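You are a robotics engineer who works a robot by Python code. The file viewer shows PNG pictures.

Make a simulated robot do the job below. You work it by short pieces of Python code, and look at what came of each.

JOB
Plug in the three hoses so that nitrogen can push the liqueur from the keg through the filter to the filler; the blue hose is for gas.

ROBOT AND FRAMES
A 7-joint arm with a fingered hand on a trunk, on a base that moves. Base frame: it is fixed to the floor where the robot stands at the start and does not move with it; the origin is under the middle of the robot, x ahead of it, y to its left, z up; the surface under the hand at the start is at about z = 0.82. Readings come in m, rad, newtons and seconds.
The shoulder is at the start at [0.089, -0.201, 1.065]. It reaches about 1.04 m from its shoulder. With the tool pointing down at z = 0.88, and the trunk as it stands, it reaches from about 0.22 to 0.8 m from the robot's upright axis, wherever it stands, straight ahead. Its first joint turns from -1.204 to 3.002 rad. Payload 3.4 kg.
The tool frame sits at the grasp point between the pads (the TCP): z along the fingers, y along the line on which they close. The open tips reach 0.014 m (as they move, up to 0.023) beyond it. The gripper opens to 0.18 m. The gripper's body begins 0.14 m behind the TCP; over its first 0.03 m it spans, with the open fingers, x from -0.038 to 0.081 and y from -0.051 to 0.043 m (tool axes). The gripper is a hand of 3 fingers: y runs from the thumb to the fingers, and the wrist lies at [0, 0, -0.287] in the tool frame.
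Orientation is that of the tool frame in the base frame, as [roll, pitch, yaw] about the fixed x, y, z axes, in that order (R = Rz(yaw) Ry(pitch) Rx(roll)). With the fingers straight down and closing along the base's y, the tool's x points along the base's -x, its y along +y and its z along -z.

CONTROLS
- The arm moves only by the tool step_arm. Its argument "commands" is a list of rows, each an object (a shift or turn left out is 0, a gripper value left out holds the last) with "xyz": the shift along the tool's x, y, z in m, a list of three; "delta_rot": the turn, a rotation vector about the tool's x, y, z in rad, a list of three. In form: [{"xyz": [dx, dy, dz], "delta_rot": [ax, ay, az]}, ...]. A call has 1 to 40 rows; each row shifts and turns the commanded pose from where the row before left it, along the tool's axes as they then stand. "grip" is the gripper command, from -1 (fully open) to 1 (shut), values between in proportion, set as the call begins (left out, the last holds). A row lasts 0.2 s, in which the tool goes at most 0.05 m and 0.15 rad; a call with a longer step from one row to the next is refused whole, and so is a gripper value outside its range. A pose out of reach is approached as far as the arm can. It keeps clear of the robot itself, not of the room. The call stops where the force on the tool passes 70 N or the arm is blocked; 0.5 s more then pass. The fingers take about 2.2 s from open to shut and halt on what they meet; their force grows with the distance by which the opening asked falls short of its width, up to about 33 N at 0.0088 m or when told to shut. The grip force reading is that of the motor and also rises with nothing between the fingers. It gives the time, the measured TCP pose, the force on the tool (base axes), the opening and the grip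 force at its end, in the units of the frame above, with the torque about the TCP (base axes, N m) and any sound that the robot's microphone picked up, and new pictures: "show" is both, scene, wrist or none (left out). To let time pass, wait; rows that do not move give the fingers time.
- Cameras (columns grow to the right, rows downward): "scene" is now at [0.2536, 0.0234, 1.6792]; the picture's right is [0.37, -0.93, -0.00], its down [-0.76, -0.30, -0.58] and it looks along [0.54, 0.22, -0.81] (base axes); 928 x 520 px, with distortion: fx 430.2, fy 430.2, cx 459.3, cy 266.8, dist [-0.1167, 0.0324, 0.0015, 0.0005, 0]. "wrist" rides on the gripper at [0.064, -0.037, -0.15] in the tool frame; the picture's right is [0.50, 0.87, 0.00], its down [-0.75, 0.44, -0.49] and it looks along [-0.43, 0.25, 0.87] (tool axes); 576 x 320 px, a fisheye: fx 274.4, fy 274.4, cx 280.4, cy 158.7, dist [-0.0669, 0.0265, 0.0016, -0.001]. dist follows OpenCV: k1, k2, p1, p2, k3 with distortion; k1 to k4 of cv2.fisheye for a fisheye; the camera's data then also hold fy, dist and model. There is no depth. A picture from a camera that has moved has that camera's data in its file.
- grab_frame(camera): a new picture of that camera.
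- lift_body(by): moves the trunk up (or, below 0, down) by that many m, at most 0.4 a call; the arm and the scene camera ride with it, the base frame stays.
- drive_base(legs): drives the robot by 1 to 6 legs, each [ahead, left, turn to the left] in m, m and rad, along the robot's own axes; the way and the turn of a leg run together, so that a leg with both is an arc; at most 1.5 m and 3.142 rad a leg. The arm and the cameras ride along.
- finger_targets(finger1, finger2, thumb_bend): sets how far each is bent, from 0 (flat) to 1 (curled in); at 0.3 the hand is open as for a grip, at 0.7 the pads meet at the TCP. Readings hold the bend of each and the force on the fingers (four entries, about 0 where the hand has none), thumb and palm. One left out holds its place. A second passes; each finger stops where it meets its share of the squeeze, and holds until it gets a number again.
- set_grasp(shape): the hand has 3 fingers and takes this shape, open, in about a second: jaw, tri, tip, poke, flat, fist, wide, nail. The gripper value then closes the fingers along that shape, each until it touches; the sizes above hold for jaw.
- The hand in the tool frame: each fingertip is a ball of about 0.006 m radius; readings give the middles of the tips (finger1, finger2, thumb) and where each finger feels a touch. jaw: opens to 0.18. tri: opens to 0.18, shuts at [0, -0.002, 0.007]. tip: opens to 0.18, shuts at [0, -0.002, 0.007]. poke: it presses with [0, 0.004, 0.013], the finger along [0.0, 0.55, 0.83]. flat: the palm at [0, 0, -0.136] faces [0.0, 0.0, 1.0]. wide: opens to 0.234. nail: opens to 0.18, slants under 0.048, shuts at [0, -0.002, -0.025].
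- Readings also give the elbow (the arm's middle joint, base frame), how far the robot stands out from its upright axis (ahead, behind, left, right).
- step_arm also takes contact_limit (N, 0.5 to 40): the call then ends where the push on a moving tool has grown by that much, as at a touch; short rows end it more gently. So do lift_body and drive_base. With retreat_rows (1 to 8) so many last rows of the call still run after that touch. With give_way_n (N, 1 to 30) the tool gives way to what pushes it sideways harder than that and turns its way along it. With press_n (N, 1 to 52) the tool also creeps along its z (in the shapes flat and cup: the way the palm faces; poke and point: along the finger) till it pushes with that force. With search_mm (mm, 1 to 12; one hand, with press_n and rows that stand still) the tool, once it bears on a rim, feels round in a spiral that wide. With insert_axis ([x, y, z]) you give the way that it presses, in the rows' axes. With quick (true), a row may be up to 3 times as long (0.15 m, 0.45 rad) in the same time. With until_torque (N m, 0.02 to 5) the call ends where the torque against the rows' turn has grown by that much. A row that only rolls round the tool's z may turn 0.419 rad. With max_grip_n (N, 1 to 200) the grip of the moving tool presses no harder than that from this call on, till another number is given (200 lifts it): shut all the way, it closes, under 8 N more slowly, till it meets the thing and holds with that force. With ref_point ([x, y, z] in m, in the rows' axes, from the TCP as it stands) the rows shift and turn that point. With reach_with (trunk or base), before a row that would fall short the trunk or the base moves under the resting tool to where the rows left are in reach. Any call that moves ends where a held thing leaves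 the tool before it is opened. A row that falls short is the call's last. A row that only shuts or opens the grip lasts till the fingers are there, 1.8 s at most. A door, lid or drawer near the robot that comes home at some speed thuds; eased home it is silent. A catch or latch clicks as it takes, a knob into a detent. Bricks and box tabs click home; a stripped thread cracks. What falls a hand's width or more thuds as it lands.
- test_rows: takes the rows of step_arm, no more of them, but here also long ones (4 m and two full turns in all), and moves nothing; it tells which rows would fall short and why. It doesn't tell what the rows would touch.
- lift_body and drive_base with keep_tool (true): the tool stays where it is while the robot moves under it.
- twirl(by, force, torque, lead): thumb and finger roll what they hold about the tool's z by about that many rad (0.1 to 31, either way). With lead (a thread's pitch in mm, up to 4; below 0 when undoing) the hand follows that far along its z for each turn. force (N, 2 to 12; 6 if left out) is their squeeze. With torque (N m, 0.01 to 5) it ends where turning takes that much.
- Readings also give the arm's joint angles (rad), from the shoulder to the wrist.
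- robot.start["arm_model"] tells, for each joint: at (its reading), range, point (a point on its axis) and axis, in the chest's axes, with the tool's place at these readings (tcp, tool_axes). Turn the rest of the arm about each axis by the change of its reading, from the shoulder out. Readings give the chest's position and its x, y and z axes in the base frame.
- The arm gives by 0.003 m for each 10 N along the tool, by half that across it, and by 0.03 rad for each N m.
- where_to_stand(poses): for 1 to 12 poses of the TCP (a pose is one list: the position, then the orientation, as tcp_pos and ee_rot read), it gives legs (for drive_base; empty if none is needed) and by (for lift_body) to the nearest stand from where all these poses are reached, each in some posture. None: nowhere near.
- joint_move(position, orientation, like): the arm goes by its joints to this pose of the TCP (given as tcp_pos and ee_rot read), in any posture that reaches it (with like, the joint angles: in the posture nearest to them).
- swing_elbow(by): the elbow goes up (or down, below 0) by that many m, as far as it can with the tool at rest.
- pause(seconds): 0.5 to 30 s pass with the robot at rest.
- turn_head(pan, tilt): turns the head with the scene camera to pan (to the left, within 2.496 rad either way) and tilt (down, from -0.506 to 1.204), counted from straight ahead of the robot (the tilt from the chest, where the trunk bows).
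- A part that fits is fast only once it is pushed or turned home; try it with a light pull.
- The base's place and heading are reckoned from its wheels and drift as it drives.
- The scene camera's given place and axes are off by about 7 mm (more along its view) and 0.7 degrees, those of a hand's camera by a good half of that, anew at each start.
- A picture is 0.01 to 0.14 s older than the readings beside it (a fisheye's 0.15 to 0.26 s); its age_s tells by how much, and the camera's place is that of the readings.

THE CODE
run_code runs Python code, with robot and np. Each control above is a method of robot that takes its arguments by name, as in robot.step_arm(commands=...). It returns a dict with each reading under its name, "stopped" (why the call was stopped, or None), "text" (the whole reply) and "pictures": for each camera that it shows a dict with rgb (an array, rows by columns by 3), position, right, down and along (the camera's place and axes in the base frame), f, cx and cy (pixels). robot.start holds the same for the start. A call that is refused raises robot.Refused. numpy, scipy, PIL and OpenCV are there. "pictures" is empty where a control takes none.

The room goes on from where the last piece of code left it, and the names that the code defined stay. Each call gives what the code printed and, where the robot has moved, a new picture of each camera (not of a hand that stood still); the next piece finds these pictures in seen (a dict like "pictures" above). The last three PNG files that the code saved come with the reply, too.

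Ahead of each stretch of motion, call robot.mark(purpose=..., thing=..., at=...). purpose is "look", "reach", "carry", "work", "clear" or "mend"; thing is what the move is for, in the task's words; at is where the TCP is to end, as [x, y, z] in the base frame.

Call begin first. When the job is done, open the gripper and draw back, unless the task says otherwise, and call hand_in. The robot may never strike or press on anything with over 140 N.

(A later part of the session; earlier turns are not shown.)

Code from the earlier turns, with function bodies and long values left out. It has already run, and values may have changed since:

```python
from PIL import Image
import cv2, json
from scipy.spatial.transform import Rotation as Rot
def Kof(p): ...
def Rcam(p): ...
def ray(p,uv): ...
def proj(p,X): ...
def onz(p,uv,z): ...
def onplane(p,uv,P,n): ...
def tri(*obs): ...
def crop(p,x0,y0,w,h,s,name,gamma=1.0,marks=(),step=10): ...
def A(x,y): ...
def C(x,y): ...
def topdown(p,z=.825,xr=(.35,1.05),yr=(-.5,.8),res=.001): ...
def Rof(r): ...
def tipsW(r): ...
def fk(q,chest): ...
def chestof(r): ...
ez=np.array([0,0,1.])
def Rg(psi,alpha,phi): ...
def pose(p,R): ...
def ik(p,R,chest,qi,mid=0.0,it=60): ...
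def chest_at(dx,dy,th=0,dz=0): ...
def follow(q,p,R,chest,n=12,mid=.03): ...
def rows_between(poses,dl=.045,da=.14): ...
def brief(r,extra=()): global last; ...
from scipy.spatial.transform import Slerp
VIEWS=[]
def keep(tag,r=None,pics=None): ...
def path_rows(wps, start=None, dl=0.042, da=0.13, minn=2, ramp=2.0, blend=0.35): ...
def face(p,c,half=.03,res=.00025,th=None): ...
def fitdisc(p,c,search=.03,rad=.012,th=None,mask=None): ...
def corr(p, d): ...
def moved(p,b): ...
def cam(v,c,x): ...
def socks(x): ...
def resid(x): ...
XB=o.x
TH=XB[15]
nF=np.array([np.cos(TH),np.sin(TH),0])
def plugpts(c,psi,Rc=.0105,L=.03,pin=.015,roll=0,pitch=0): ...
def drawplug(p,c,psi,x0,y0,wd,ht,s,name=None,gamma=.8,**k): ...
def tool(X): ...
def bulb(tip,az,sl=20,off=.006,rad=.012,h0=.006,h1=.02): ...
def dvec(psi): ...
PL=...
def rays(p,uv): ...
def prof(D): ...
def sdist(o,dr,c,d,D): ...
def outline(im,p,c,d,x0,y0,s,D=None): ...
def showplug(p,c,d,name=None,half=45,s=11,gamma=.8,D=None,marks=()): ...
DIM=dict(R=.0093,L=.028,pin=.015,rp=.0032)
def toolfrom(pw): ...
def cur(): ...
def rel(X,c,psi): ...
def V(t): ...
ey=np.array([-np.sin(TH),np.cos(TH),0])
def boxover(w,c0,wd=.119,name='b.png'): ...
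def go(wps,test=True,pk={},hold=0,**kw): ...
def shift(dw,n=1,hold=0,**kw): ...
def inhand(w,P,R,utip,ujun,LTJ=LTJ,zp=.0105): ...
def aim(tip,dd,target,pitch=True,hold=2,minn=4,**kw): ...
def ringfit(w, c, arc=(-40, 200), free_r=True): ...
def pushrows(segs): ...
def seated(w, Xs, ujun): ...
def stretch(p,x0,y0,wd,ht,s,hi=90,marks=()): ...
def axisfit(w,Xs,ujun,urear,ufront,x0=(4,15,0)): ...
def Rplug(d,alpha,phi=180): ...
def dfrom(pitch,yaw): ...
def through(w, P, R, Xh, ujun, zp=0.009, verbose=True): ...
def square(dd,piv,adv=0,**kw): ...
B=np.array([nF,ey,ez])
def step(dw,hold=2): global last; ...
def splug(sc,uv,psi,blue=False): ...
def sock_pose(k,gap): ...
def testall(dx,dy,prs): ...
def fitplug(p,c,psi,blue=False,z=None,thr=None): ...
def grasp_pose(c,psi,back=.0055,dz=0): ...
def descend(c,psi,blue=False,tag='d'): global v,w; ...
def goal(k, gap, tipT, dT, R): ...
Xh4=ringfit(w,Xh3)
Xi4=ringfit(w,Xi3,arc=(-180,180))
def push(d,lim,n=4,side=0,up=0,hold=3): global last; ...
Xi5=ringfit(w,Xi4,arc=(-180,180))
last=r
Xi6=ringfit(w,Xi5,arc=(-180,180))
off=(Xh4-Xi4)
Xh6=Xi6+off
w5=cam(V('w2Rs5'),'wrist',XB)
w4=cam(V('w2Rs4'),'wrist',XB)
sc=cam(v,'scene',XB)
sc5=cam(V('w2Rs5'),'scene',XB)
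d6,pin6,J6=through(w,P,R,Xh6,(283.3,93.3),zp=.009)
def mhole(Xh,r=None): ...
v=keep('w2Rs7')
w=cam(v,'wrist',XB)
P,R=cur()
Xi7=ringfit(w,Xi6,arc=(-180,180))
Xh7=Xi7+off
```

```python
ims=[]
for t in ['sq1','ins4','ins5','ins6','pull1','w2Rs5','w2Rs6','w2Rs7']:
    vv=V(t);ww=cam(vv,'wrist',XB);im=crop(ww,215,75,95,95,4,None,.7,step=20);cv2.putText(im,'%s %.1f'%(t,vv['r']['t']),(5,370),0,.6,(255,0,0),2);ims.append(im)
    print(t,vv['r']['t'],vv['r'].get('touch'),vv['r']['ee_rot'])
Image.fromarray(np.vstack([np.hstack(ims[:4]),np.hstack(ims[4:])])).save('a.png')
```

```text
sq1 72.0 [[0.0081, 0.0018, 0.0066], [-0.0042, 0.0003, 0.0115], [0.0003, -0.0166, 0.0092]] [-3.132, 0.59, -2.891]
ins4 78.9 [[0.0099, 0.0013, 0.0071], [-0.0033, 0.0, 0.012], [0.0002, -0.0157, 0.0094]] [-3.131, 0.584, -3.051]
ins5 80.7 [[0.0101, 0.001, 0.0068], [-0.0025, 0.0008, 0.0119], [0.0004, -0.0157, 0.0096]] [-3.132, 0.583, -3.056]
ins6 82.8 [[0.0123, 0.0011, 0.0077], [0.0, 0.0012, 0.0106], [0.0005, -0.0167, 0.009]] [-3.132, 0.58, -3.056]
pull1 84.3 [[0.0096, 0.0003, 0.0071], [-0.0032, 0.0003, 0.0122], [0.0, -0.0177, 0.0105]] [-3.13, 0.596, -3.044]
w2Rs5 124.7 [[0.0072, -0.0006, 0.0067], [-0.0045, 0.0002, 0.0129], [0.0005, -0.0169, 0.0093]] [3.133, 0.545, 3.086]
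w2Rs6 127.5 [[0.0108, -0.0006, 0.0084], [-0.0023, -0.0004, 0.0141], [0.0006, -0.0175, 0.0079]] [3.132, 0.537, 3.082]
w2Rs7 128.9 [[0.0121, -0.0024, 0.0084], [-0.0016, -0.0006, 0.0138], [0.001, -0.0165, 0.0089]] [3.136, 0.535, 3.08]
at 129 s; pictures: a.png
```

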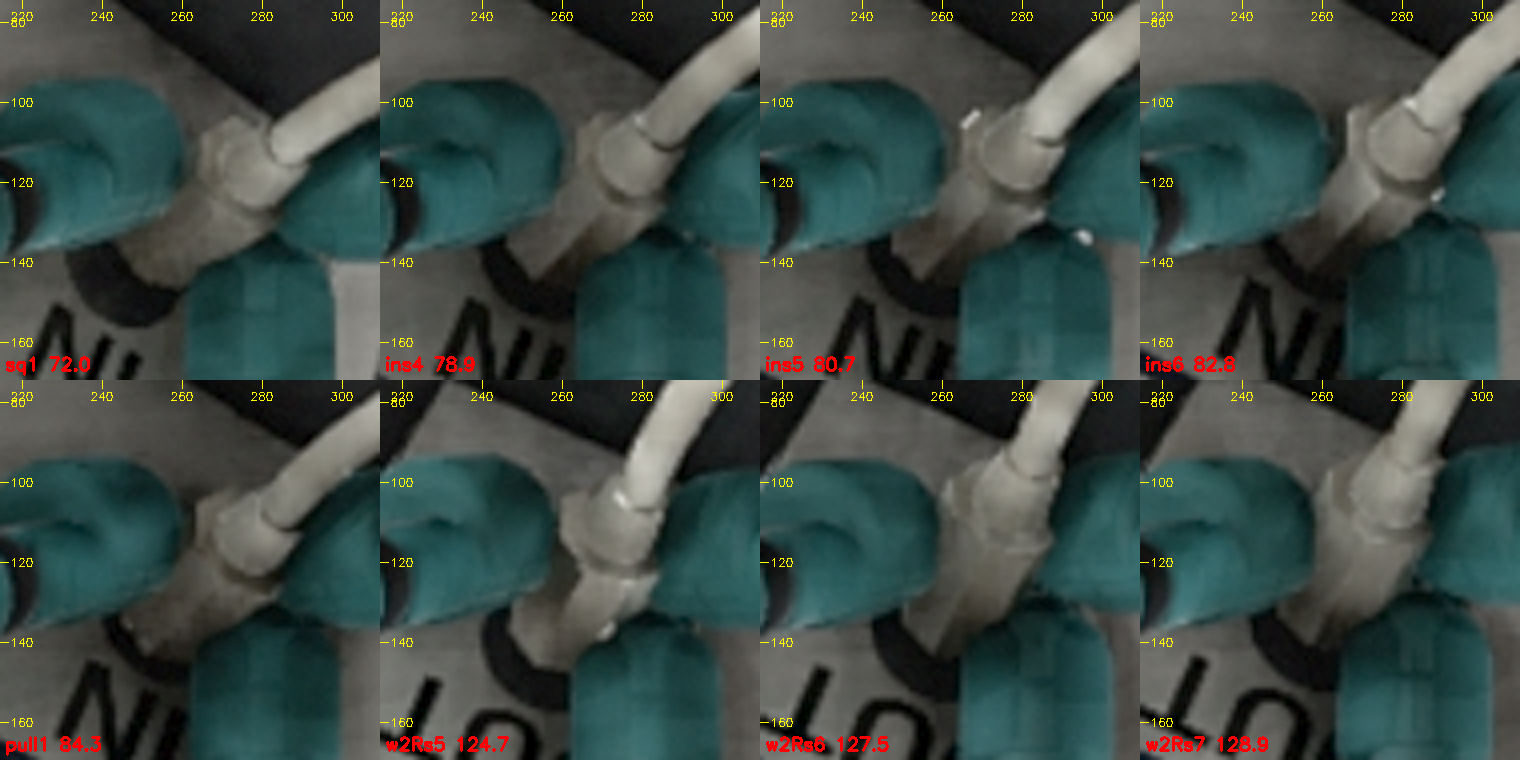

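```python
r=push(.002,10,n=3,side=.002,up=.0025,hold=3);mhole(Xh7);print(r.get('touch'))
v=keep('w2Rs8');w=cam(v,'wrist',XB);P,R=cur()
Xi8=ringfit(w,Xi7,arc=(-180,180));Xh8=Xi8+off
Image.fromarray(crop(w,230,80,80,80,13,None,.7,marks=[proj(w,Xh8)])).save('a.png')
```

```text
pos [13.8  2.3  1.9] F [-11.1  -3.   -1.2] T [-0.04, 0.14, -0.21] ff [9.4, 10.0, 0.0, 0.0, 21.9, 0.0] tips [[13.0, 0.7, 9.5], [-1.0, 3.4, 7.0], [0.1, -21.0, 8.2]] None None
M about hole [-0.022  0.017 -0.043]
[[0.0121, -0.0031, 0.007], [-0.0012, -0.0006, 0.0142], [0.0013, -0.0175, 0.0094]]
ring [ 0.4768 -0.4182 12.0765] 58 inl 50 px [359.7525 178.3578]
at 130 s; pictures: scene, wrist, a.png
```

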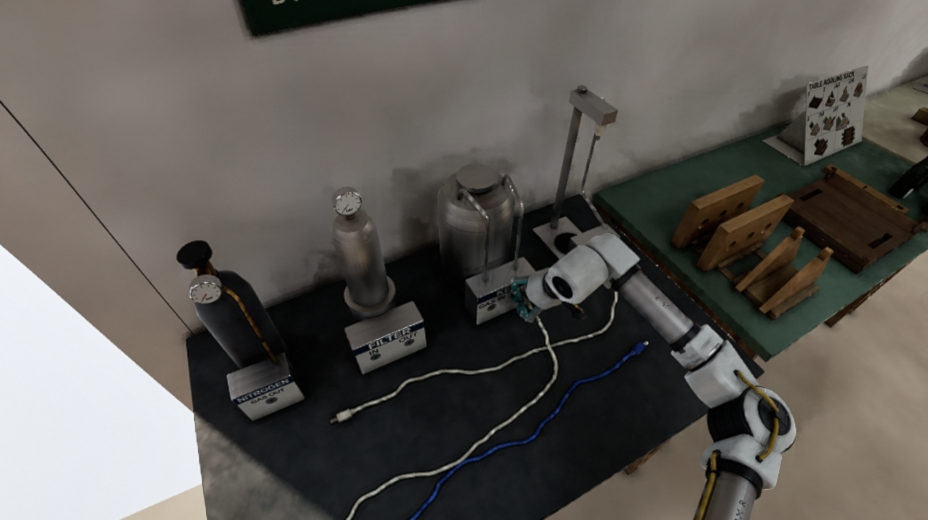

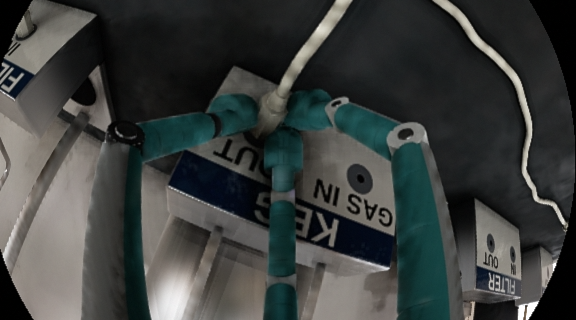

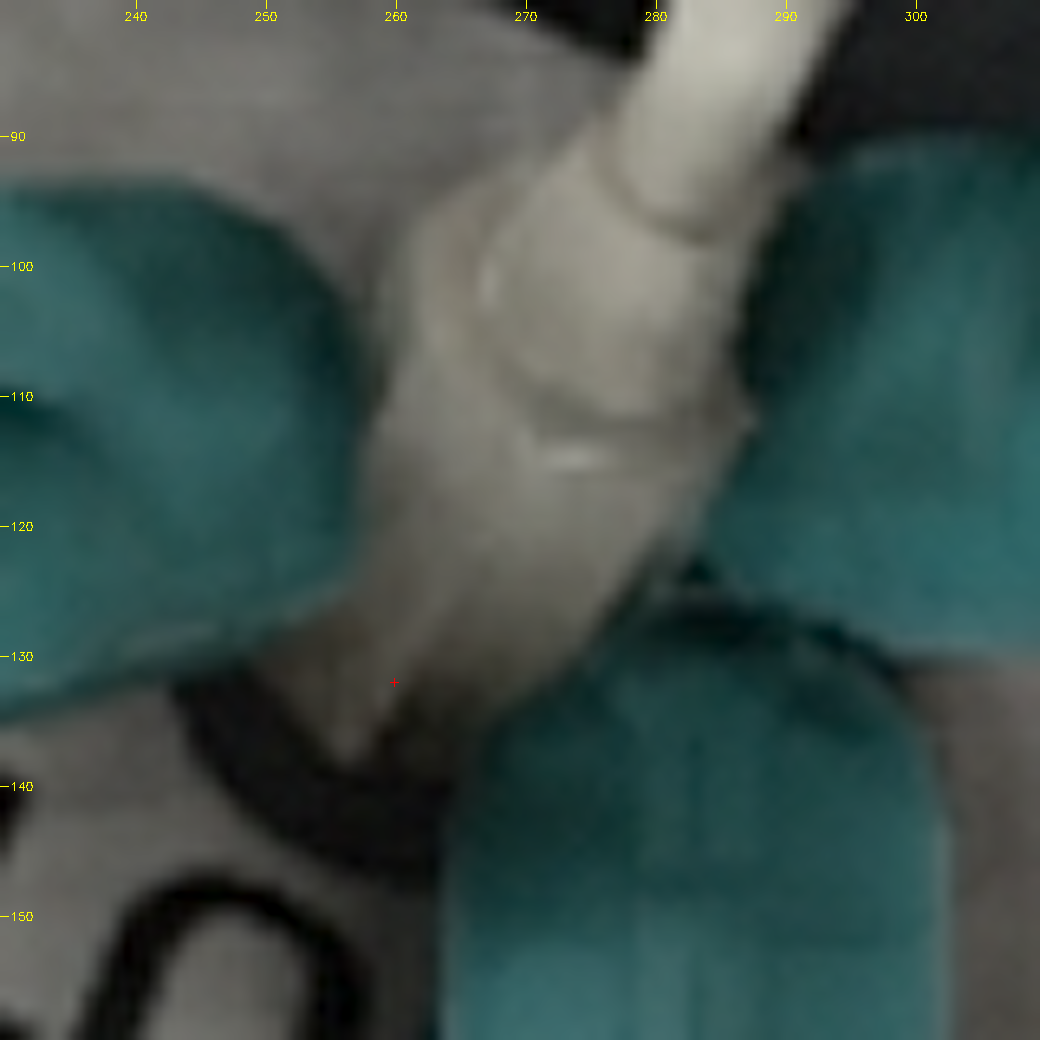

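```python
seated(w,Xh8,(282.5,91.2))
for i in range(4):
    r=push(.0045 if i==0 else .003,12,n=2,hold=1);m=mhole(Xh8)
    F=B@np.array(r.get('mean force',r['force']))
    if r.get('heard') or r['stopped'] or F[0]<-21 or r['gripper_force']<14: break
robot.pause(seconds=.5) if False else None
v=keep('w2Rs9');w=cam(v,'wrist',XB);P,R=cur();print(last.get('touch'))
Xi9=ringfit(w,Xi8,arc=(-180,180));Xh9=Xi9+off
Image.fromarray(crop(w,230,80,80,80,13,None,.7,marks=[proj(w,Xh9)])).save('a.png')
```

```text
junction 42.6 mm before the face (home = 38.5), -0.8 mm to the left
pos [12.9 -2.5  6.4] F [-13.6  -6.7   4.3] T [-0.34, -0.6, 0.44] ff [3.7, 21.9, 0.0, 0.0, 16.2, 0.0] tips [[5.1, 7.8, 8.2], [-5.2, 4.3, 7.1], [-0.9, -12.8, 9.2]] stopped in row 3: the held thing left the tool; the commanded pose is now the measured one None
M about hole [-0.239 -0.693  0.648]
[[0.0044, 0.0037, 0.0103], [-0.0341, 0.018, -0.0172], [0.0007, -0.0094, 0.0098]]
ring [ 1.0895 -0.2742 12.0458] 58 inl 52 px [362.0174 178.3558]
at 132 s; pictures: scene, wrist, a.png
```

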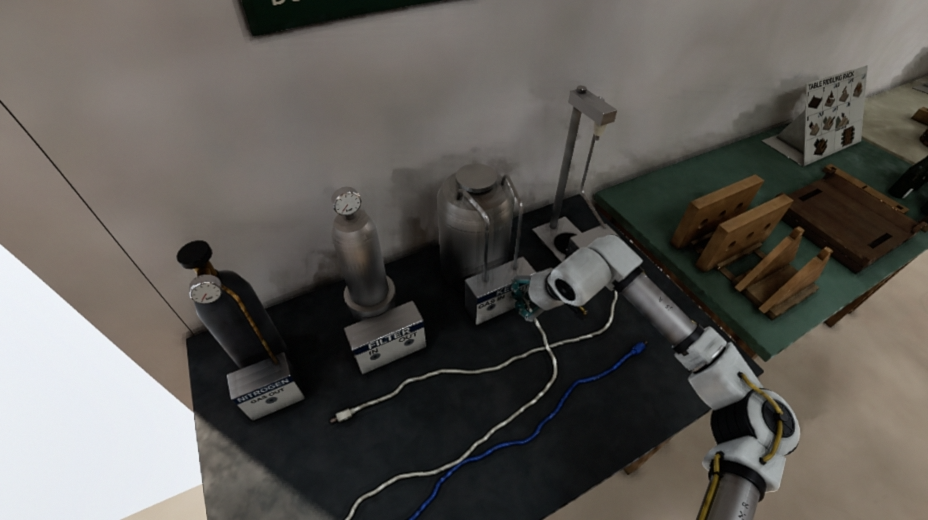

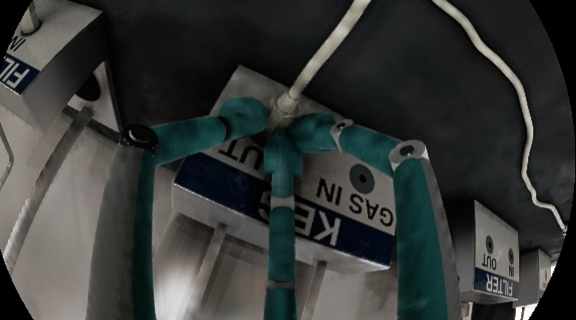

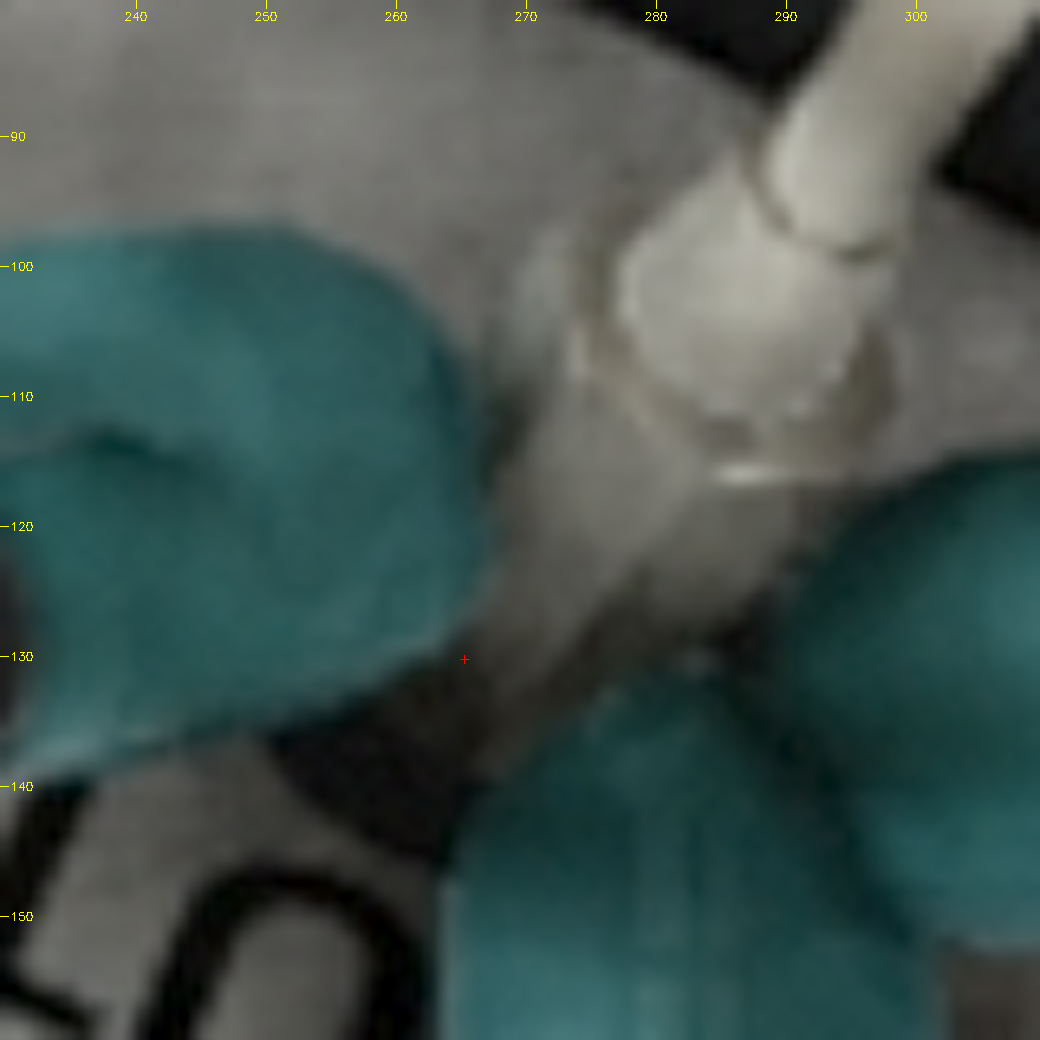

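```python
seated(w,Xh9,(294.5,93))
print(B@(Xh9-P)*1e3)
Rr=Rg(np.degrees(TH)+1,33,180)
pr=Xh9-nF*.0285-Rr@np.array([0,-.0088,.0068]);print(B@(pr-P)*1e3)
robot.mark(purpose="mend",thing="white hose plug in KEG OUT",at=[float(x) for x in pr])
r=robot.finger_targets(thumb_bend=.58);brief(r)
P,R=cur()
r=go([(P-nF*.008+ey*.007,Slerp([0,1],Rot.from_matrix([R,Rr]))(.5).as_matrix()),(pr+ey*.003+ez*.001,Rr),(pr+ey*.001,Rr)],pk=dict(dl=.005,ramp=1),hold=3)
v=keep('w2Rs10');w=cam(v,'wrist',XB);P,R=cur()
Xi10=ringfit(w,Xi9,arc=(-180,180));Xh10=Xi10+off
Image.fromarray(crop(w,215,75,100,100,10,None,.7,marks=[proj(w,Xh10)])).save('a.png')
```

```text
junction 43.5 mm before the face (home = 38.5), 2.1 mm to the left
[ 17.9518  -7.5885 -12.2326]
[-14.4048   1.1455  -6.5296]
{'stopped': None, 't': 133.3, 'tcp_pos': [0.7997, 0.0293, 0.8837], 'ee_rot': [3.136, 0.553, 3.094], 'force': [-13.4, 2.1, -0.6], 'torque': [-0.09, -0.46, 0.39], 'finger_gap': 0.0306, 'gripper_force': 7.0, 'bend': [0.69, 0.67, 0.57], 'finger forces': [0.0, 13.2, 0.0, 0.1, 0.0, 0.0], 'fingertips': [[0.0052, 0.0067, 0.0081], [-0.0038, 0.014, 0.0082], [-0.0002, -0.0378, 0.0076]], 'joint angles': [1.651, 1.22, -1.19, 1.497, -1.806, 1.283, 1.88]}
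  + mean force [-13.63, -0.57, 1.51]
  + touch [None, [-0.033, 0.0257, -0.0178], None]
{'stopped': None, 't': 135.7, 'tcp_pos': [0.7903, 0.0288, 0.8792], 'ee_rot': [3.141, 0.565, -3.117], 'force': [0.1, 2.9, 0.9], 'torque': [0.04, -0.01, -0.01], 'finger_gap': 0.0251, 'gripper_force': 1.8, 'bend': [0.7, 0.7, 0.57], 'finger forces': [3.6, 0.0, 0.0, 0.0, 0.0, 0.0], 'fingertips': [[0.0067, 0.0029, 0.0077], [-0.006, 0.0038, 0.007], [0.0001, -0.0367, 0.0066]], 'joint angles': [1.621, 1.267, -1.182, 1.527, -1.763, 1.237, 1.796]}
  + mean force [0.3, 2.05, 0.4]
  + touch [[0.0058, -0.0015, 0.0094], None, None]
  + joints allow a turn about the tool's z of [1.222, -4.712]
rows 6 err mm [3.0023 0.843  1.888 ] deg [ 0.0072  0.6285 -1.058 ]
ring [-0.5473  0.2434 12.086 ] 60 inl 50 px [345.0826 188.8071]
at 136 s; pictures: scene, wrist, a.png
```

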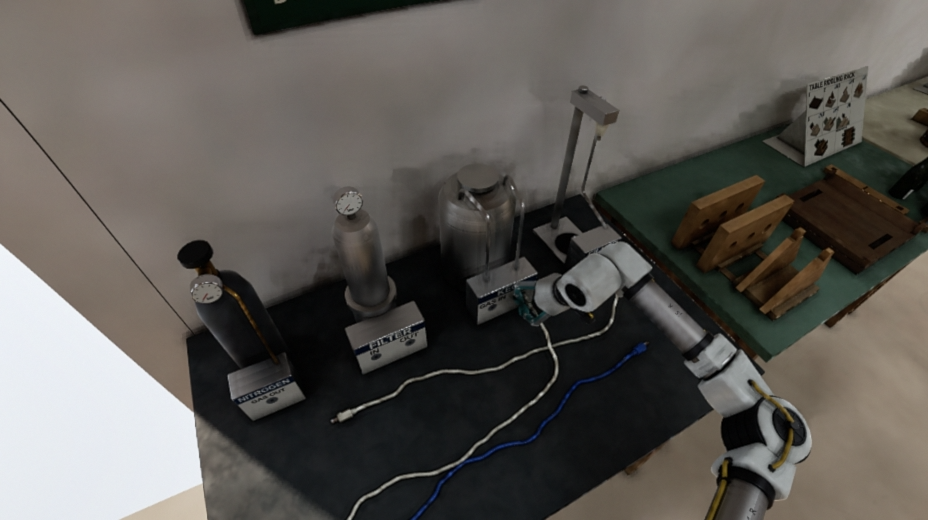

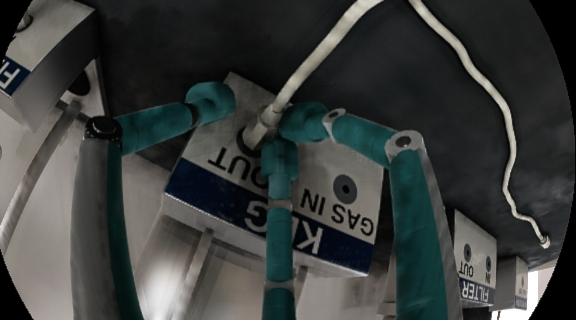

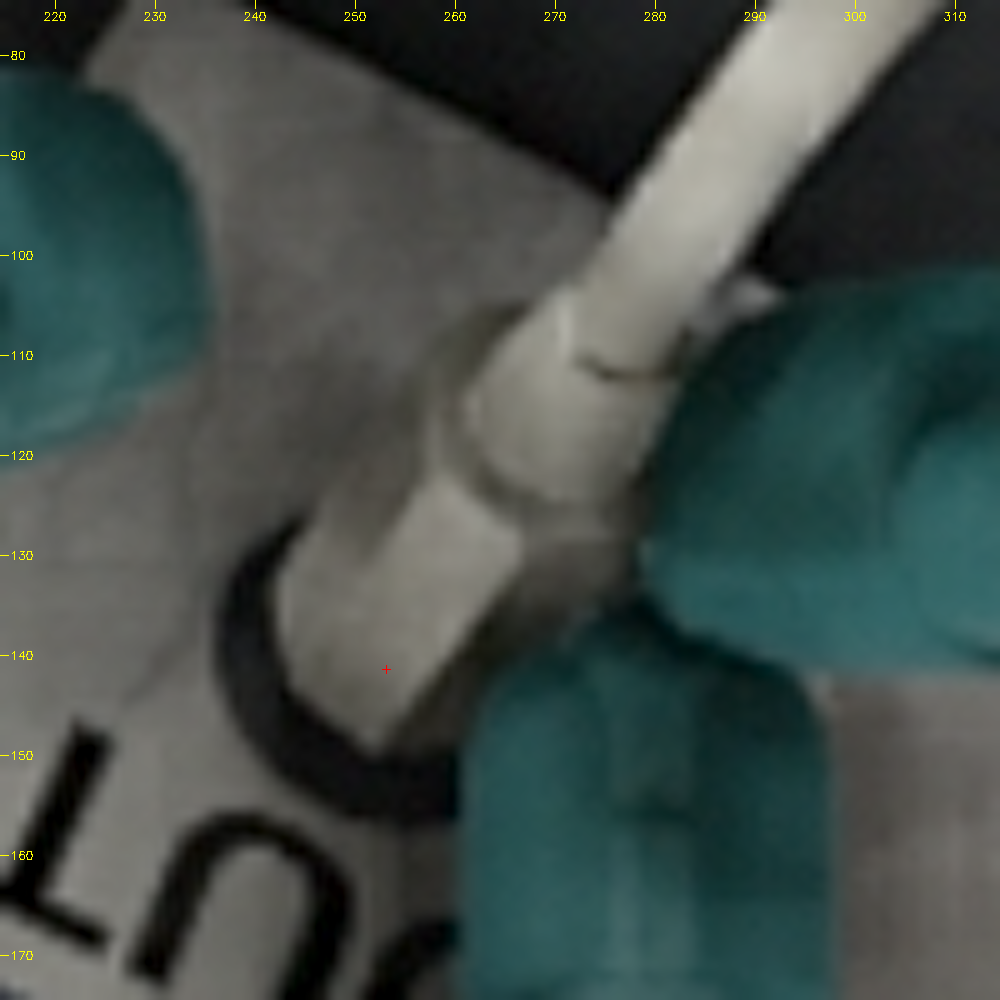

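```python
s,lat=seated(w,Xh10,(278,106.8))
print('hole-TCP',B@(Xh10-P)*1e3)
J=Xh10-nF*s+ey*lat;d=(Xh10-J)/np.linalg.norm(Xh10-J);c=J+d*.025
a=(Xh10-P)@R;b=(J-P)@R;m=b+(a-b)*(0-b[0])/(a[0]-b[0]);print('axis at x=0',m,'behind centre',(c-(P+R@m))@d)
Image.fromarray(outline(crop(w,215,75,100,100,10,None,.7,marks=[proj(w,Xh10)]),w,c,d,215,75,10)).save('a.png')
print(DIM)
```

```text
junction 43.9 mm before the face (home = 38.5), -1.7 mm to the left
hole-TCP [28.9589 -9.1084 -6.5001]
axis at x=0 [ 0.     -0.0101  0.0077] behind centre 0.005879367035342156
{'R': 0.0093, 'L': 0.028, 'pin': 0.015, 'rp': 0.0032}
at 136 s; pictures: a.png
```

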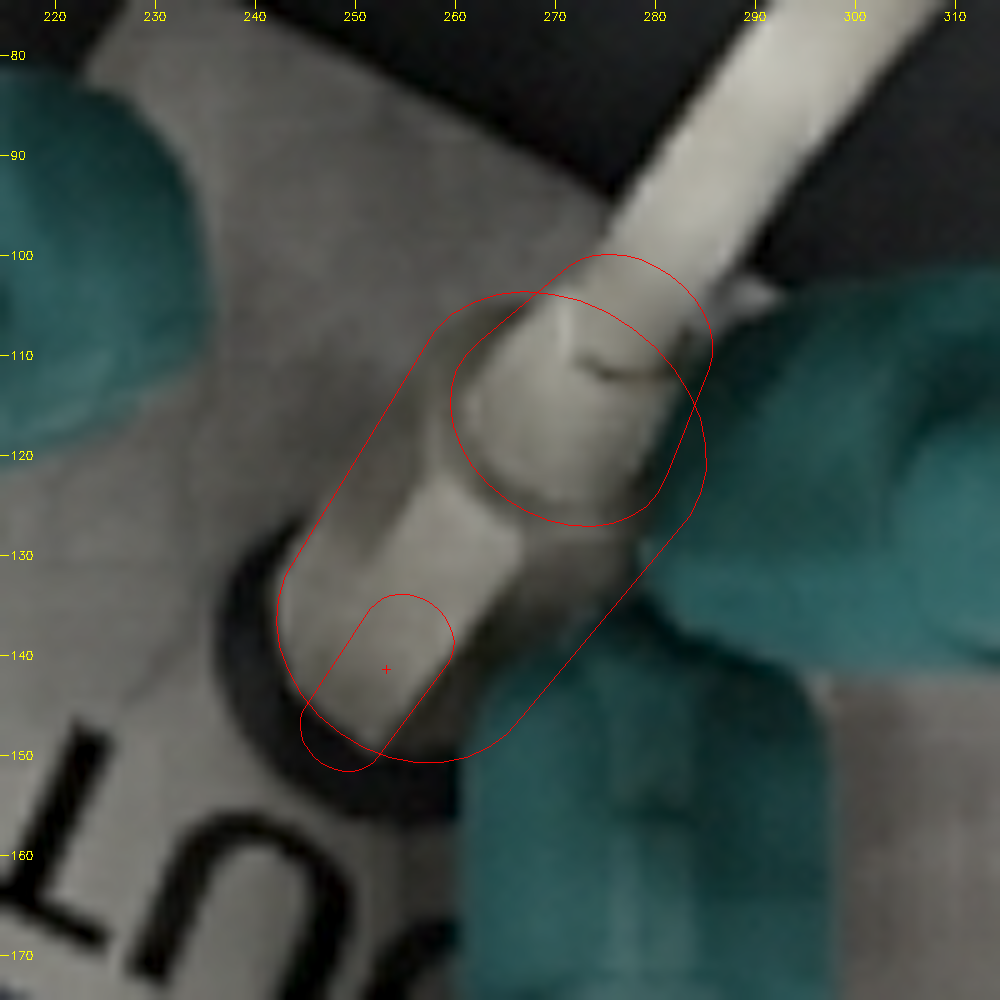

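```python
r=shift(-nF*.004+ey*.001-ez*.0012,n=2,hold=0)
r=robot.finger_targets(thumb_bend=.685);brief(r);mhole(Xh10)
v=keep('w2Rs11');w=cam(v,'wrist',XB);P,R=cur()
Xi11=ringfit(w,Xi10,arc=(-180,180));Xh11=Xi11+off;print('hole-TCP',B@(Xh11-P)*1e3)
Image.fromarray(crop(w,215,75,100,100,10,None,.7,marks=[proj(w,Xh11)])).save('a.png')
```

```text
{'stopped': None, 't': 136.7, 'tcp_pos': [0.7864, 0.0279, 0.8776], 'ee_rot': [-3.14, 0.565, -3.117], 'force': [-0.6, 0.1, 1.2], 'torque': [0.0, 0.0, 0.02], 'finger_gap': 0.0256, 'gripper_force': 1.5, 'bend': [0.69, 0.7, 0.57], 'finger forces': [1.8, 0.2, 0.1, 0.1, 0.1, 0.0], 'fingertips': [[0.0064, 0.0034, 0.009], [-0.006, 0.0038, 0.007], [0.0001, -0.0367, 0.0066]], 'joint angles': [1.618, 1.278, -1.182, 1.539, -1.763, 1.236, 1.801]}
  + touch [[0.0037, -0.001, 0.0101], None, None]
  + joints allow a turn about the tool's z of [1.222, -4.712]
{'stopped': None, 't': 138.1, 'tcp_pos': [0.7851, 0.0256, 0.8777], 'ee_rot': [-3.137, 0.565, -3.117], 'force': [-1.4, -4.1, 0.6], 'torque': [-0.03, 0.04, 0.0], 'finger_gap': 0.0061, 'gripper_force': 9.2, 'bend': [0.7, 0.69, 0.66], 'finger forces': [3.0, 5.3, 0.0, 0.1, 9.6, 0.1], 'fingertips': [[0.0063, 0.0027, 0.0064], [-0.0063, 0.0068, 0.0076], [-0.0009, -0.0174, 0.0082]], 'joint angles': [1.62, 1.276, -1.182, 1.539, -1.766, 1.241, 1.799]}
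  + mean force [-1.98, -1.91, 0.82]
  + touch [[0.0022, 0.0033, 0.0089], [-0.006, 0.0036, 0.0089], [0.0, -0.0122, 0.0082]]
M about hole [-0.012  0.057  0.078]
ring [-0.0429 -0.4892 11.9417] 58 inl 51 px [344.4474 194.1928]
hole-TCP [33.1026 -6.3416 -4.4779]
at 138 s; pictures: scene, wrist, a.png
```

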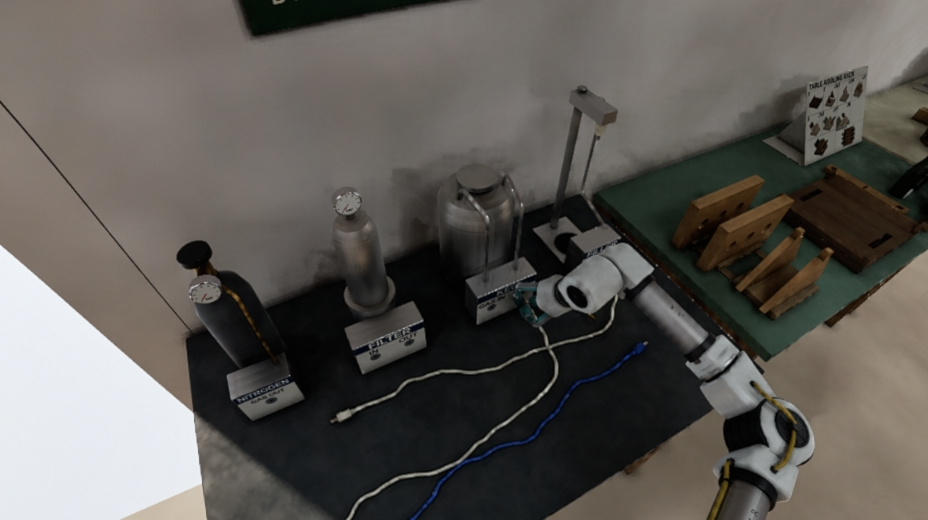

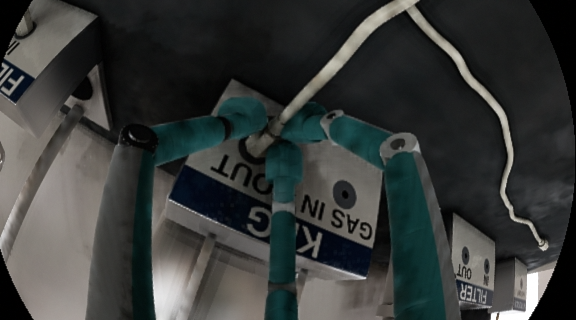

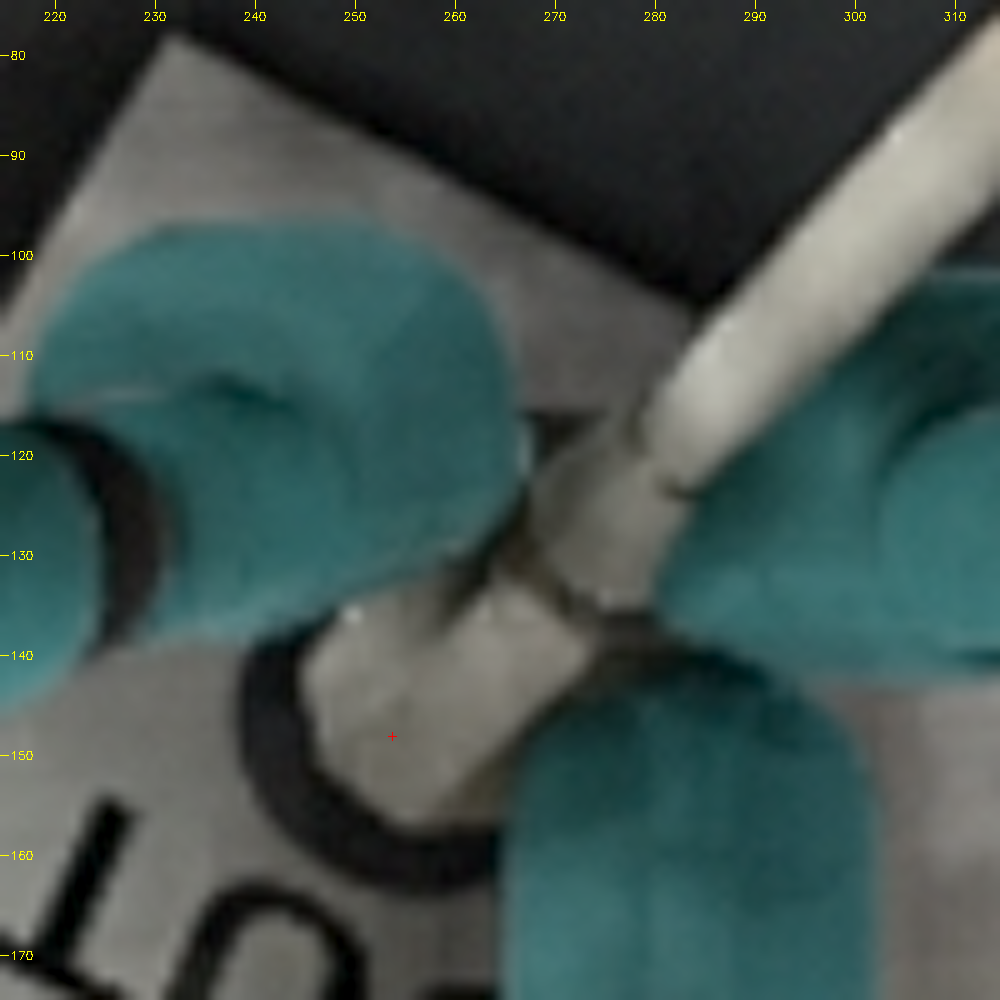

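```python
r=robot.finger_targets(thumb_bend=.70);brief(r);mhole(Xh11)
v=keep('w2Rs12');w=cam(v,'wrist',XB);P,R=cur()
Xi12=ringfit(w,Xi11,arc=(-180,180));Xh12=Xi12+off;print('hole-TCP',B@(Xh12-P)*1e3)
Image.fromarray(crop(w,215,75,100,100,10,None,.7,marks=[proj(w,Xh12)])).save('a.png')
```

```text
{'stopped': None, 't': 139.1, 'tcp_pos': [0.785, 0.0258, 0.8786], 'ee_rot': [-3.138, 0.563, -3.114], 'force': [-4.6, -1.5, 1.5], 'torque': [-0.01, 0.08, 0.1], 'finger_gap': 0.007, 'gripper_force': 18.8, 'bend': [0.69, 0.69, 0.68], 'finger forces': [6.5, 15.0, 0.0, 0.1, 16.7, 0.1], 'fingertips': [[0.0058, 0.0016, 0.0108], [-0.0062, 0.0048, 0.0093], [-0.0002, -0.0178, 0.0112]], 'joint angles': [1.62, 1.278, -1.18, 1.541, -1.763, 1.241, 1.799]}
  + mean force [-2.62, -2.47, 1.53]
  + touch [[0.0028, 0.0015, 0.0119], [-0.007, 0.0021, 0.0128], [0.0003, -0.0151, 0.0091]]
M about hole [0.02  0.114 0.202]
ring [ 0.992  -0.5897 12.0864] 58 inl 48 px [342.26   191.8179]
hole-TCP [34.1911 -7.7025 -6.4548]
at 139 s; pictures: scene, wrist, a.png
```

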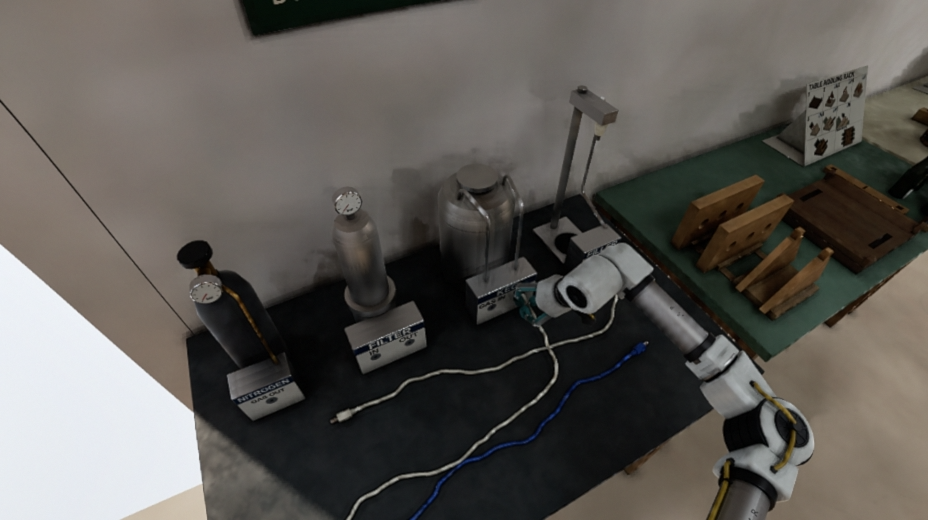

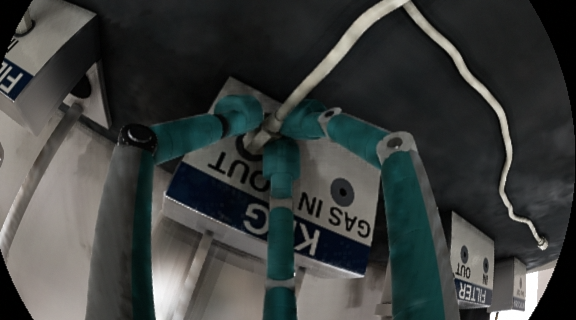

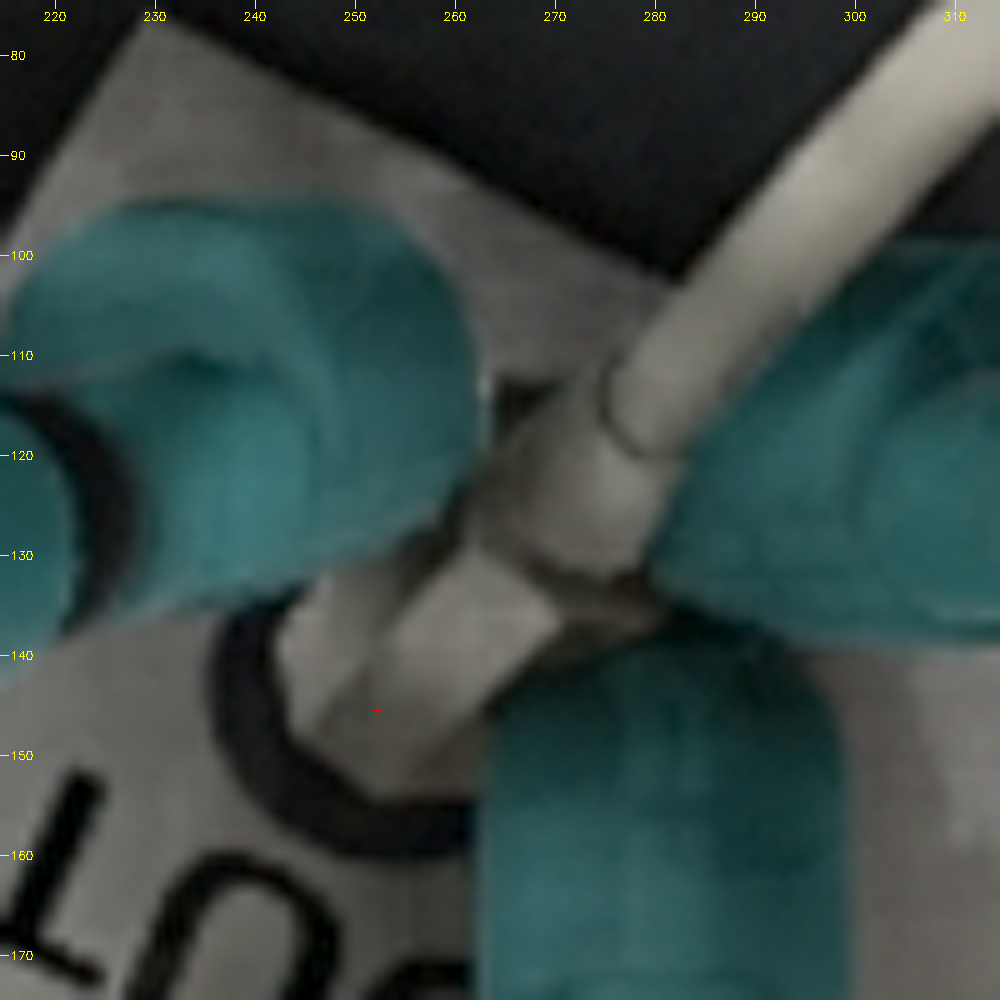

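```python
robot.mark(purpose="work",thing="white hose plug into KEG OUT",at=[float(x) for x in P+nF*.012])
Pa=np.array(last['tcp_pos'])
r=push(.008,12,n=4,side=-.001,up=.0015,hold=2);mhole(Xh12);print(r.get('touch'))
v=keep('w2Rs13');w=cam(v,'wrist',XB);P,R=cur()
Xi13=ringfit(w,Xi12,arc=(-180,180));Xh13=Xi13+off;print('hole-TCP',B@(Xh13-P)*1e3)
Image.fromarray(crop(w,215,75,100,100,10,None,.7,marks=[proj(w,Xh13)])).save('a.png')
```

```text
pos [ 2.6 -1.2  1.9] F [-14.3  -4.7   0.8] T [0.0, 0.2, -0.05] ff [10.3, 11.1, 0.0, 0.0, 18.8, 0.1] tips [[8.9, 2.9, 11.0], [-5.3, 7.3, 9.3], [-0.2, -15.7, 9.7]] None None
M about hole [0.057 0.086 0.201]
[[0.0065, 0.0024, 0.0125], [-0.0054, 0.0042, 0.0098], [0.0005, -0.0134, 0.01]]
ring [-2.1421  2.9523 12.0504] 60 inl 51 px [348.9002 193.1427]
hole-TCP [30.1419 -4.2712 -5.8206]
at 141 s; pictures: scene, wrist, a.png
```

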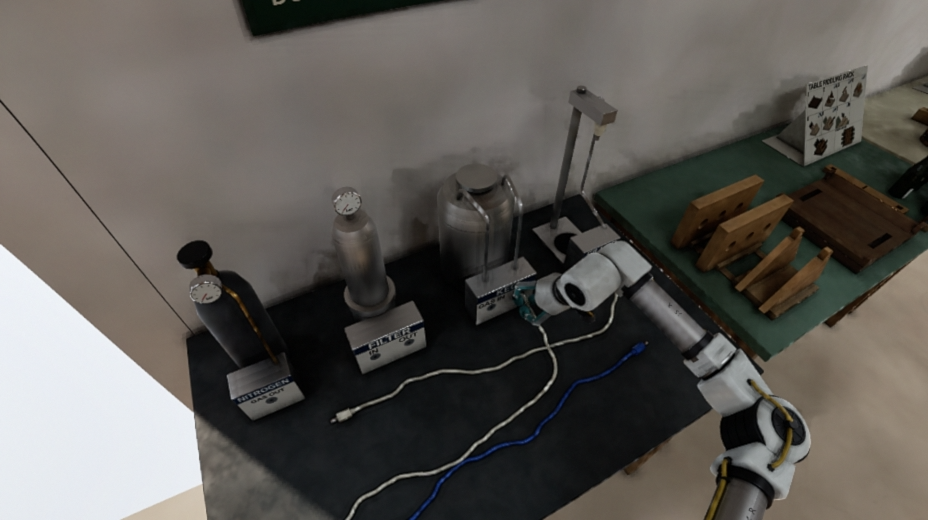

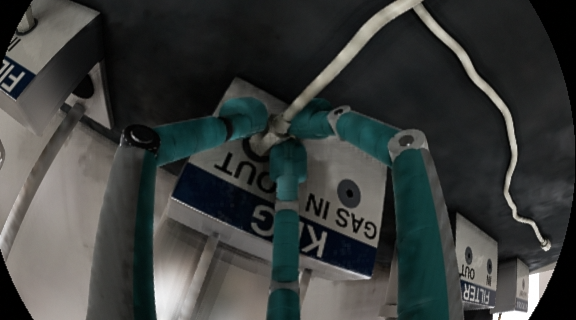

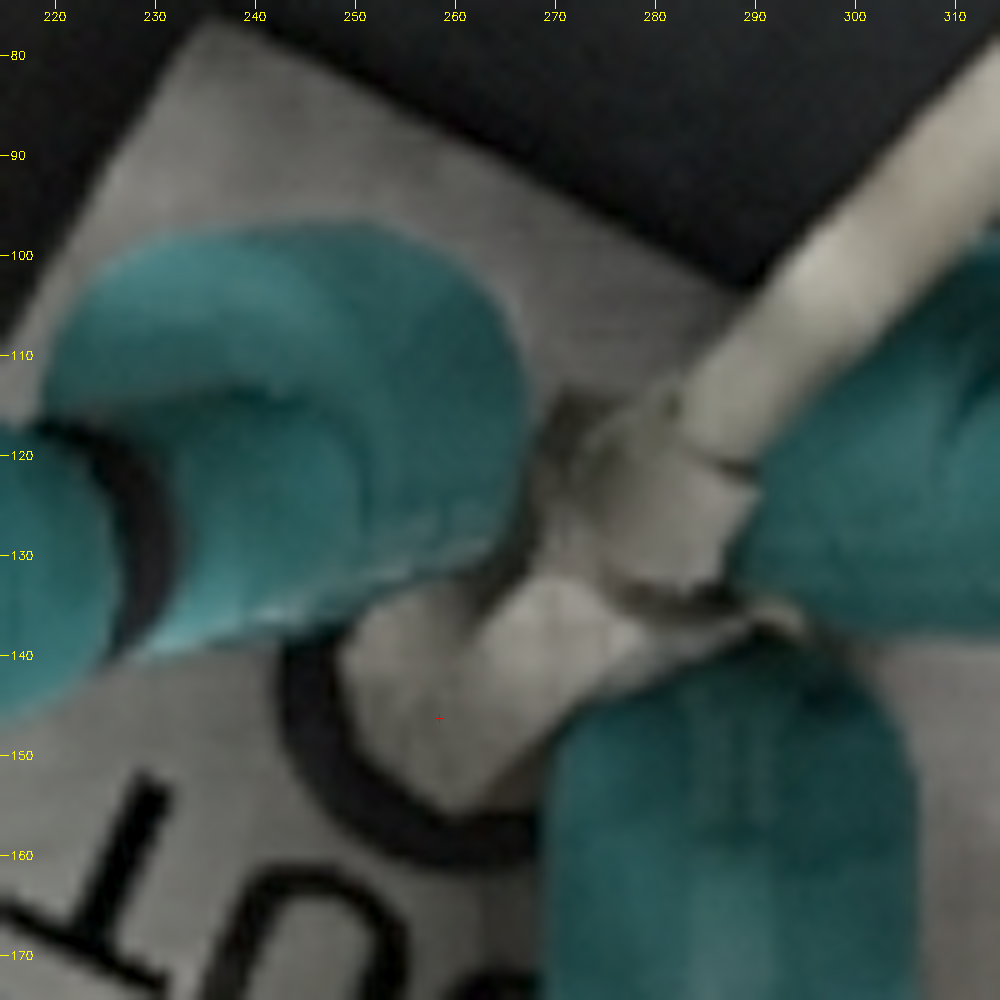

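```python
r=push(.003,10,n=3,side=-.0035,up=.001,hold=2);mhole(Xh13);print(r.get('touch'))
v=keep('w2Rs14');w=cam(v,'wrist',XB);P,R=cur()
Xi14=ringfit(w,Xi13,arc=(-180,180));Xh14=Xi14+off;print('hole-TCP',B@(Xh14-P)*1e3)
Image.fromarray(crop(w,215,75,100,100,10,None,.7,marks=[proj(w,Xh14)])).save('a.png')
```

```text
pos [ 6.3 -2.1  0.8] F [-16.4   1.6  -0. ] T [0.02, 0.19, 0.08] ff [12.1, 15.6, 0.1, 0.0, 19.3, 0.0] tips [[8.7, 2.1, 9.3], [-5.3, 7.3, 9.3], [-0.2, -15.4, 10.1]] None snap
M about hole [0.016 0.096 0.096]
[[0.0061, 0.0027, 0.0107], [-0.0049, 0.0055, 0.011], [-0.0001, -0.012, 0.0104]]
ring [ 0.2776 -1.5565 12.0712] 60 inl 43 px [350.289  191.2307]
hole-TCP [27.9583 -4.2197 -6.8855]
at 142 s; pictures: scene, wrist, a.png
```

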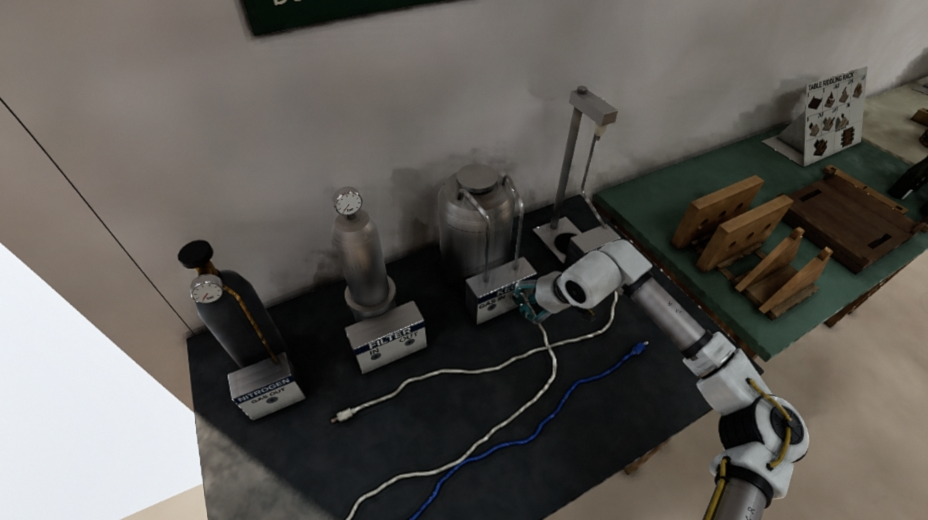

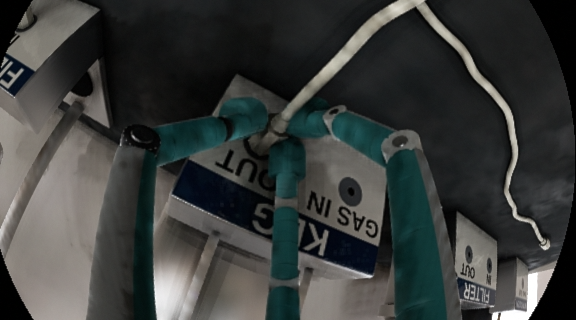

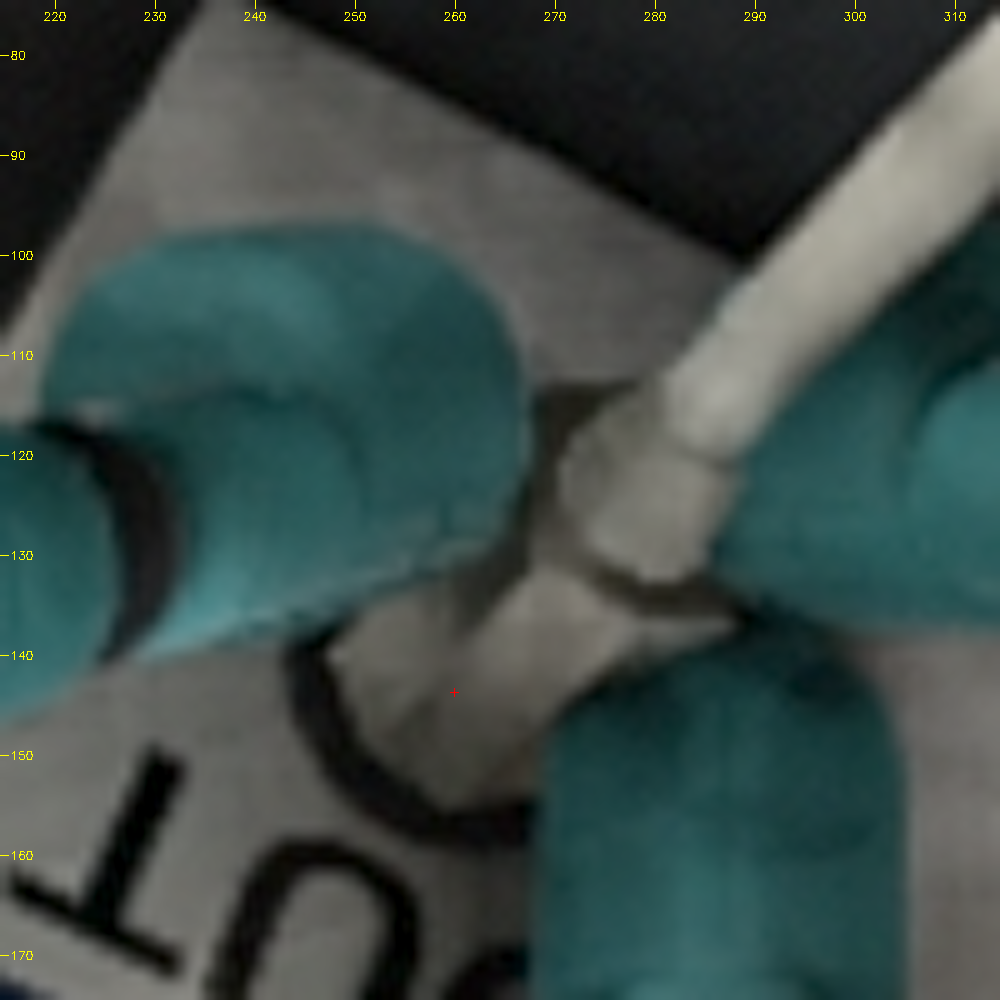

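```python
seated(w,Xh14,(286,115.3))
r=push(-.0115,25,n=4,hold=2);print(r.get('touch'))
v=keep('w2Rpull');w=cam(v,'wrist',XB);P,R=cur()
Xi15=ringfit(w,Xi14,arc=(-180,180));Xh15=Xi15+off
Image.fromarray(crop(w,215,75,100,100,10,None,.7,marks=[proj(w,Xh15)])).save('a.png')
sc=cam(v,'scene',XB)
cb,pb=splug(sc,proj(sc,PL['bR'][0]),PL['bR'][1],True);print(cb,pb,PL['bR'])
showplug(sc,cb,dvec(pb),'b.png',half=30,s=16)
```

```text
junction 39.3 mm before the face (home = 38.5), 0.3 mm to the left
pos [ 4.3 -4.4 -0.4] F [ 4.1 -0.8 -2.2] T [-0.04, -0.03, 0.1] ff [1.1, 14.6, 0.0, 0.0, 18.4, 0.0] tips [[6.4, 6.2, 4.6], [-7.9, 11.4, 7.1], [-0.3, -12.6, 9.2]] None None
[[0.0009, 0.0058, 0.0084], [-0.0084, 0.0076, 0.01], [-0.0006, -0.0087, 0.0081]]
ring [ 0.0414 -0.2181 12.0831] 59 inl 49 px [349.8751 193.5192]
[ 0.5876 -0.1689  0.8305] -81.86171667544832 (array([ 0.5884, -0.1708,  0.8305]), np.float64(-81.11618186103739))
at 144 s; pictures: scene, wrist, a.png, b.png
```

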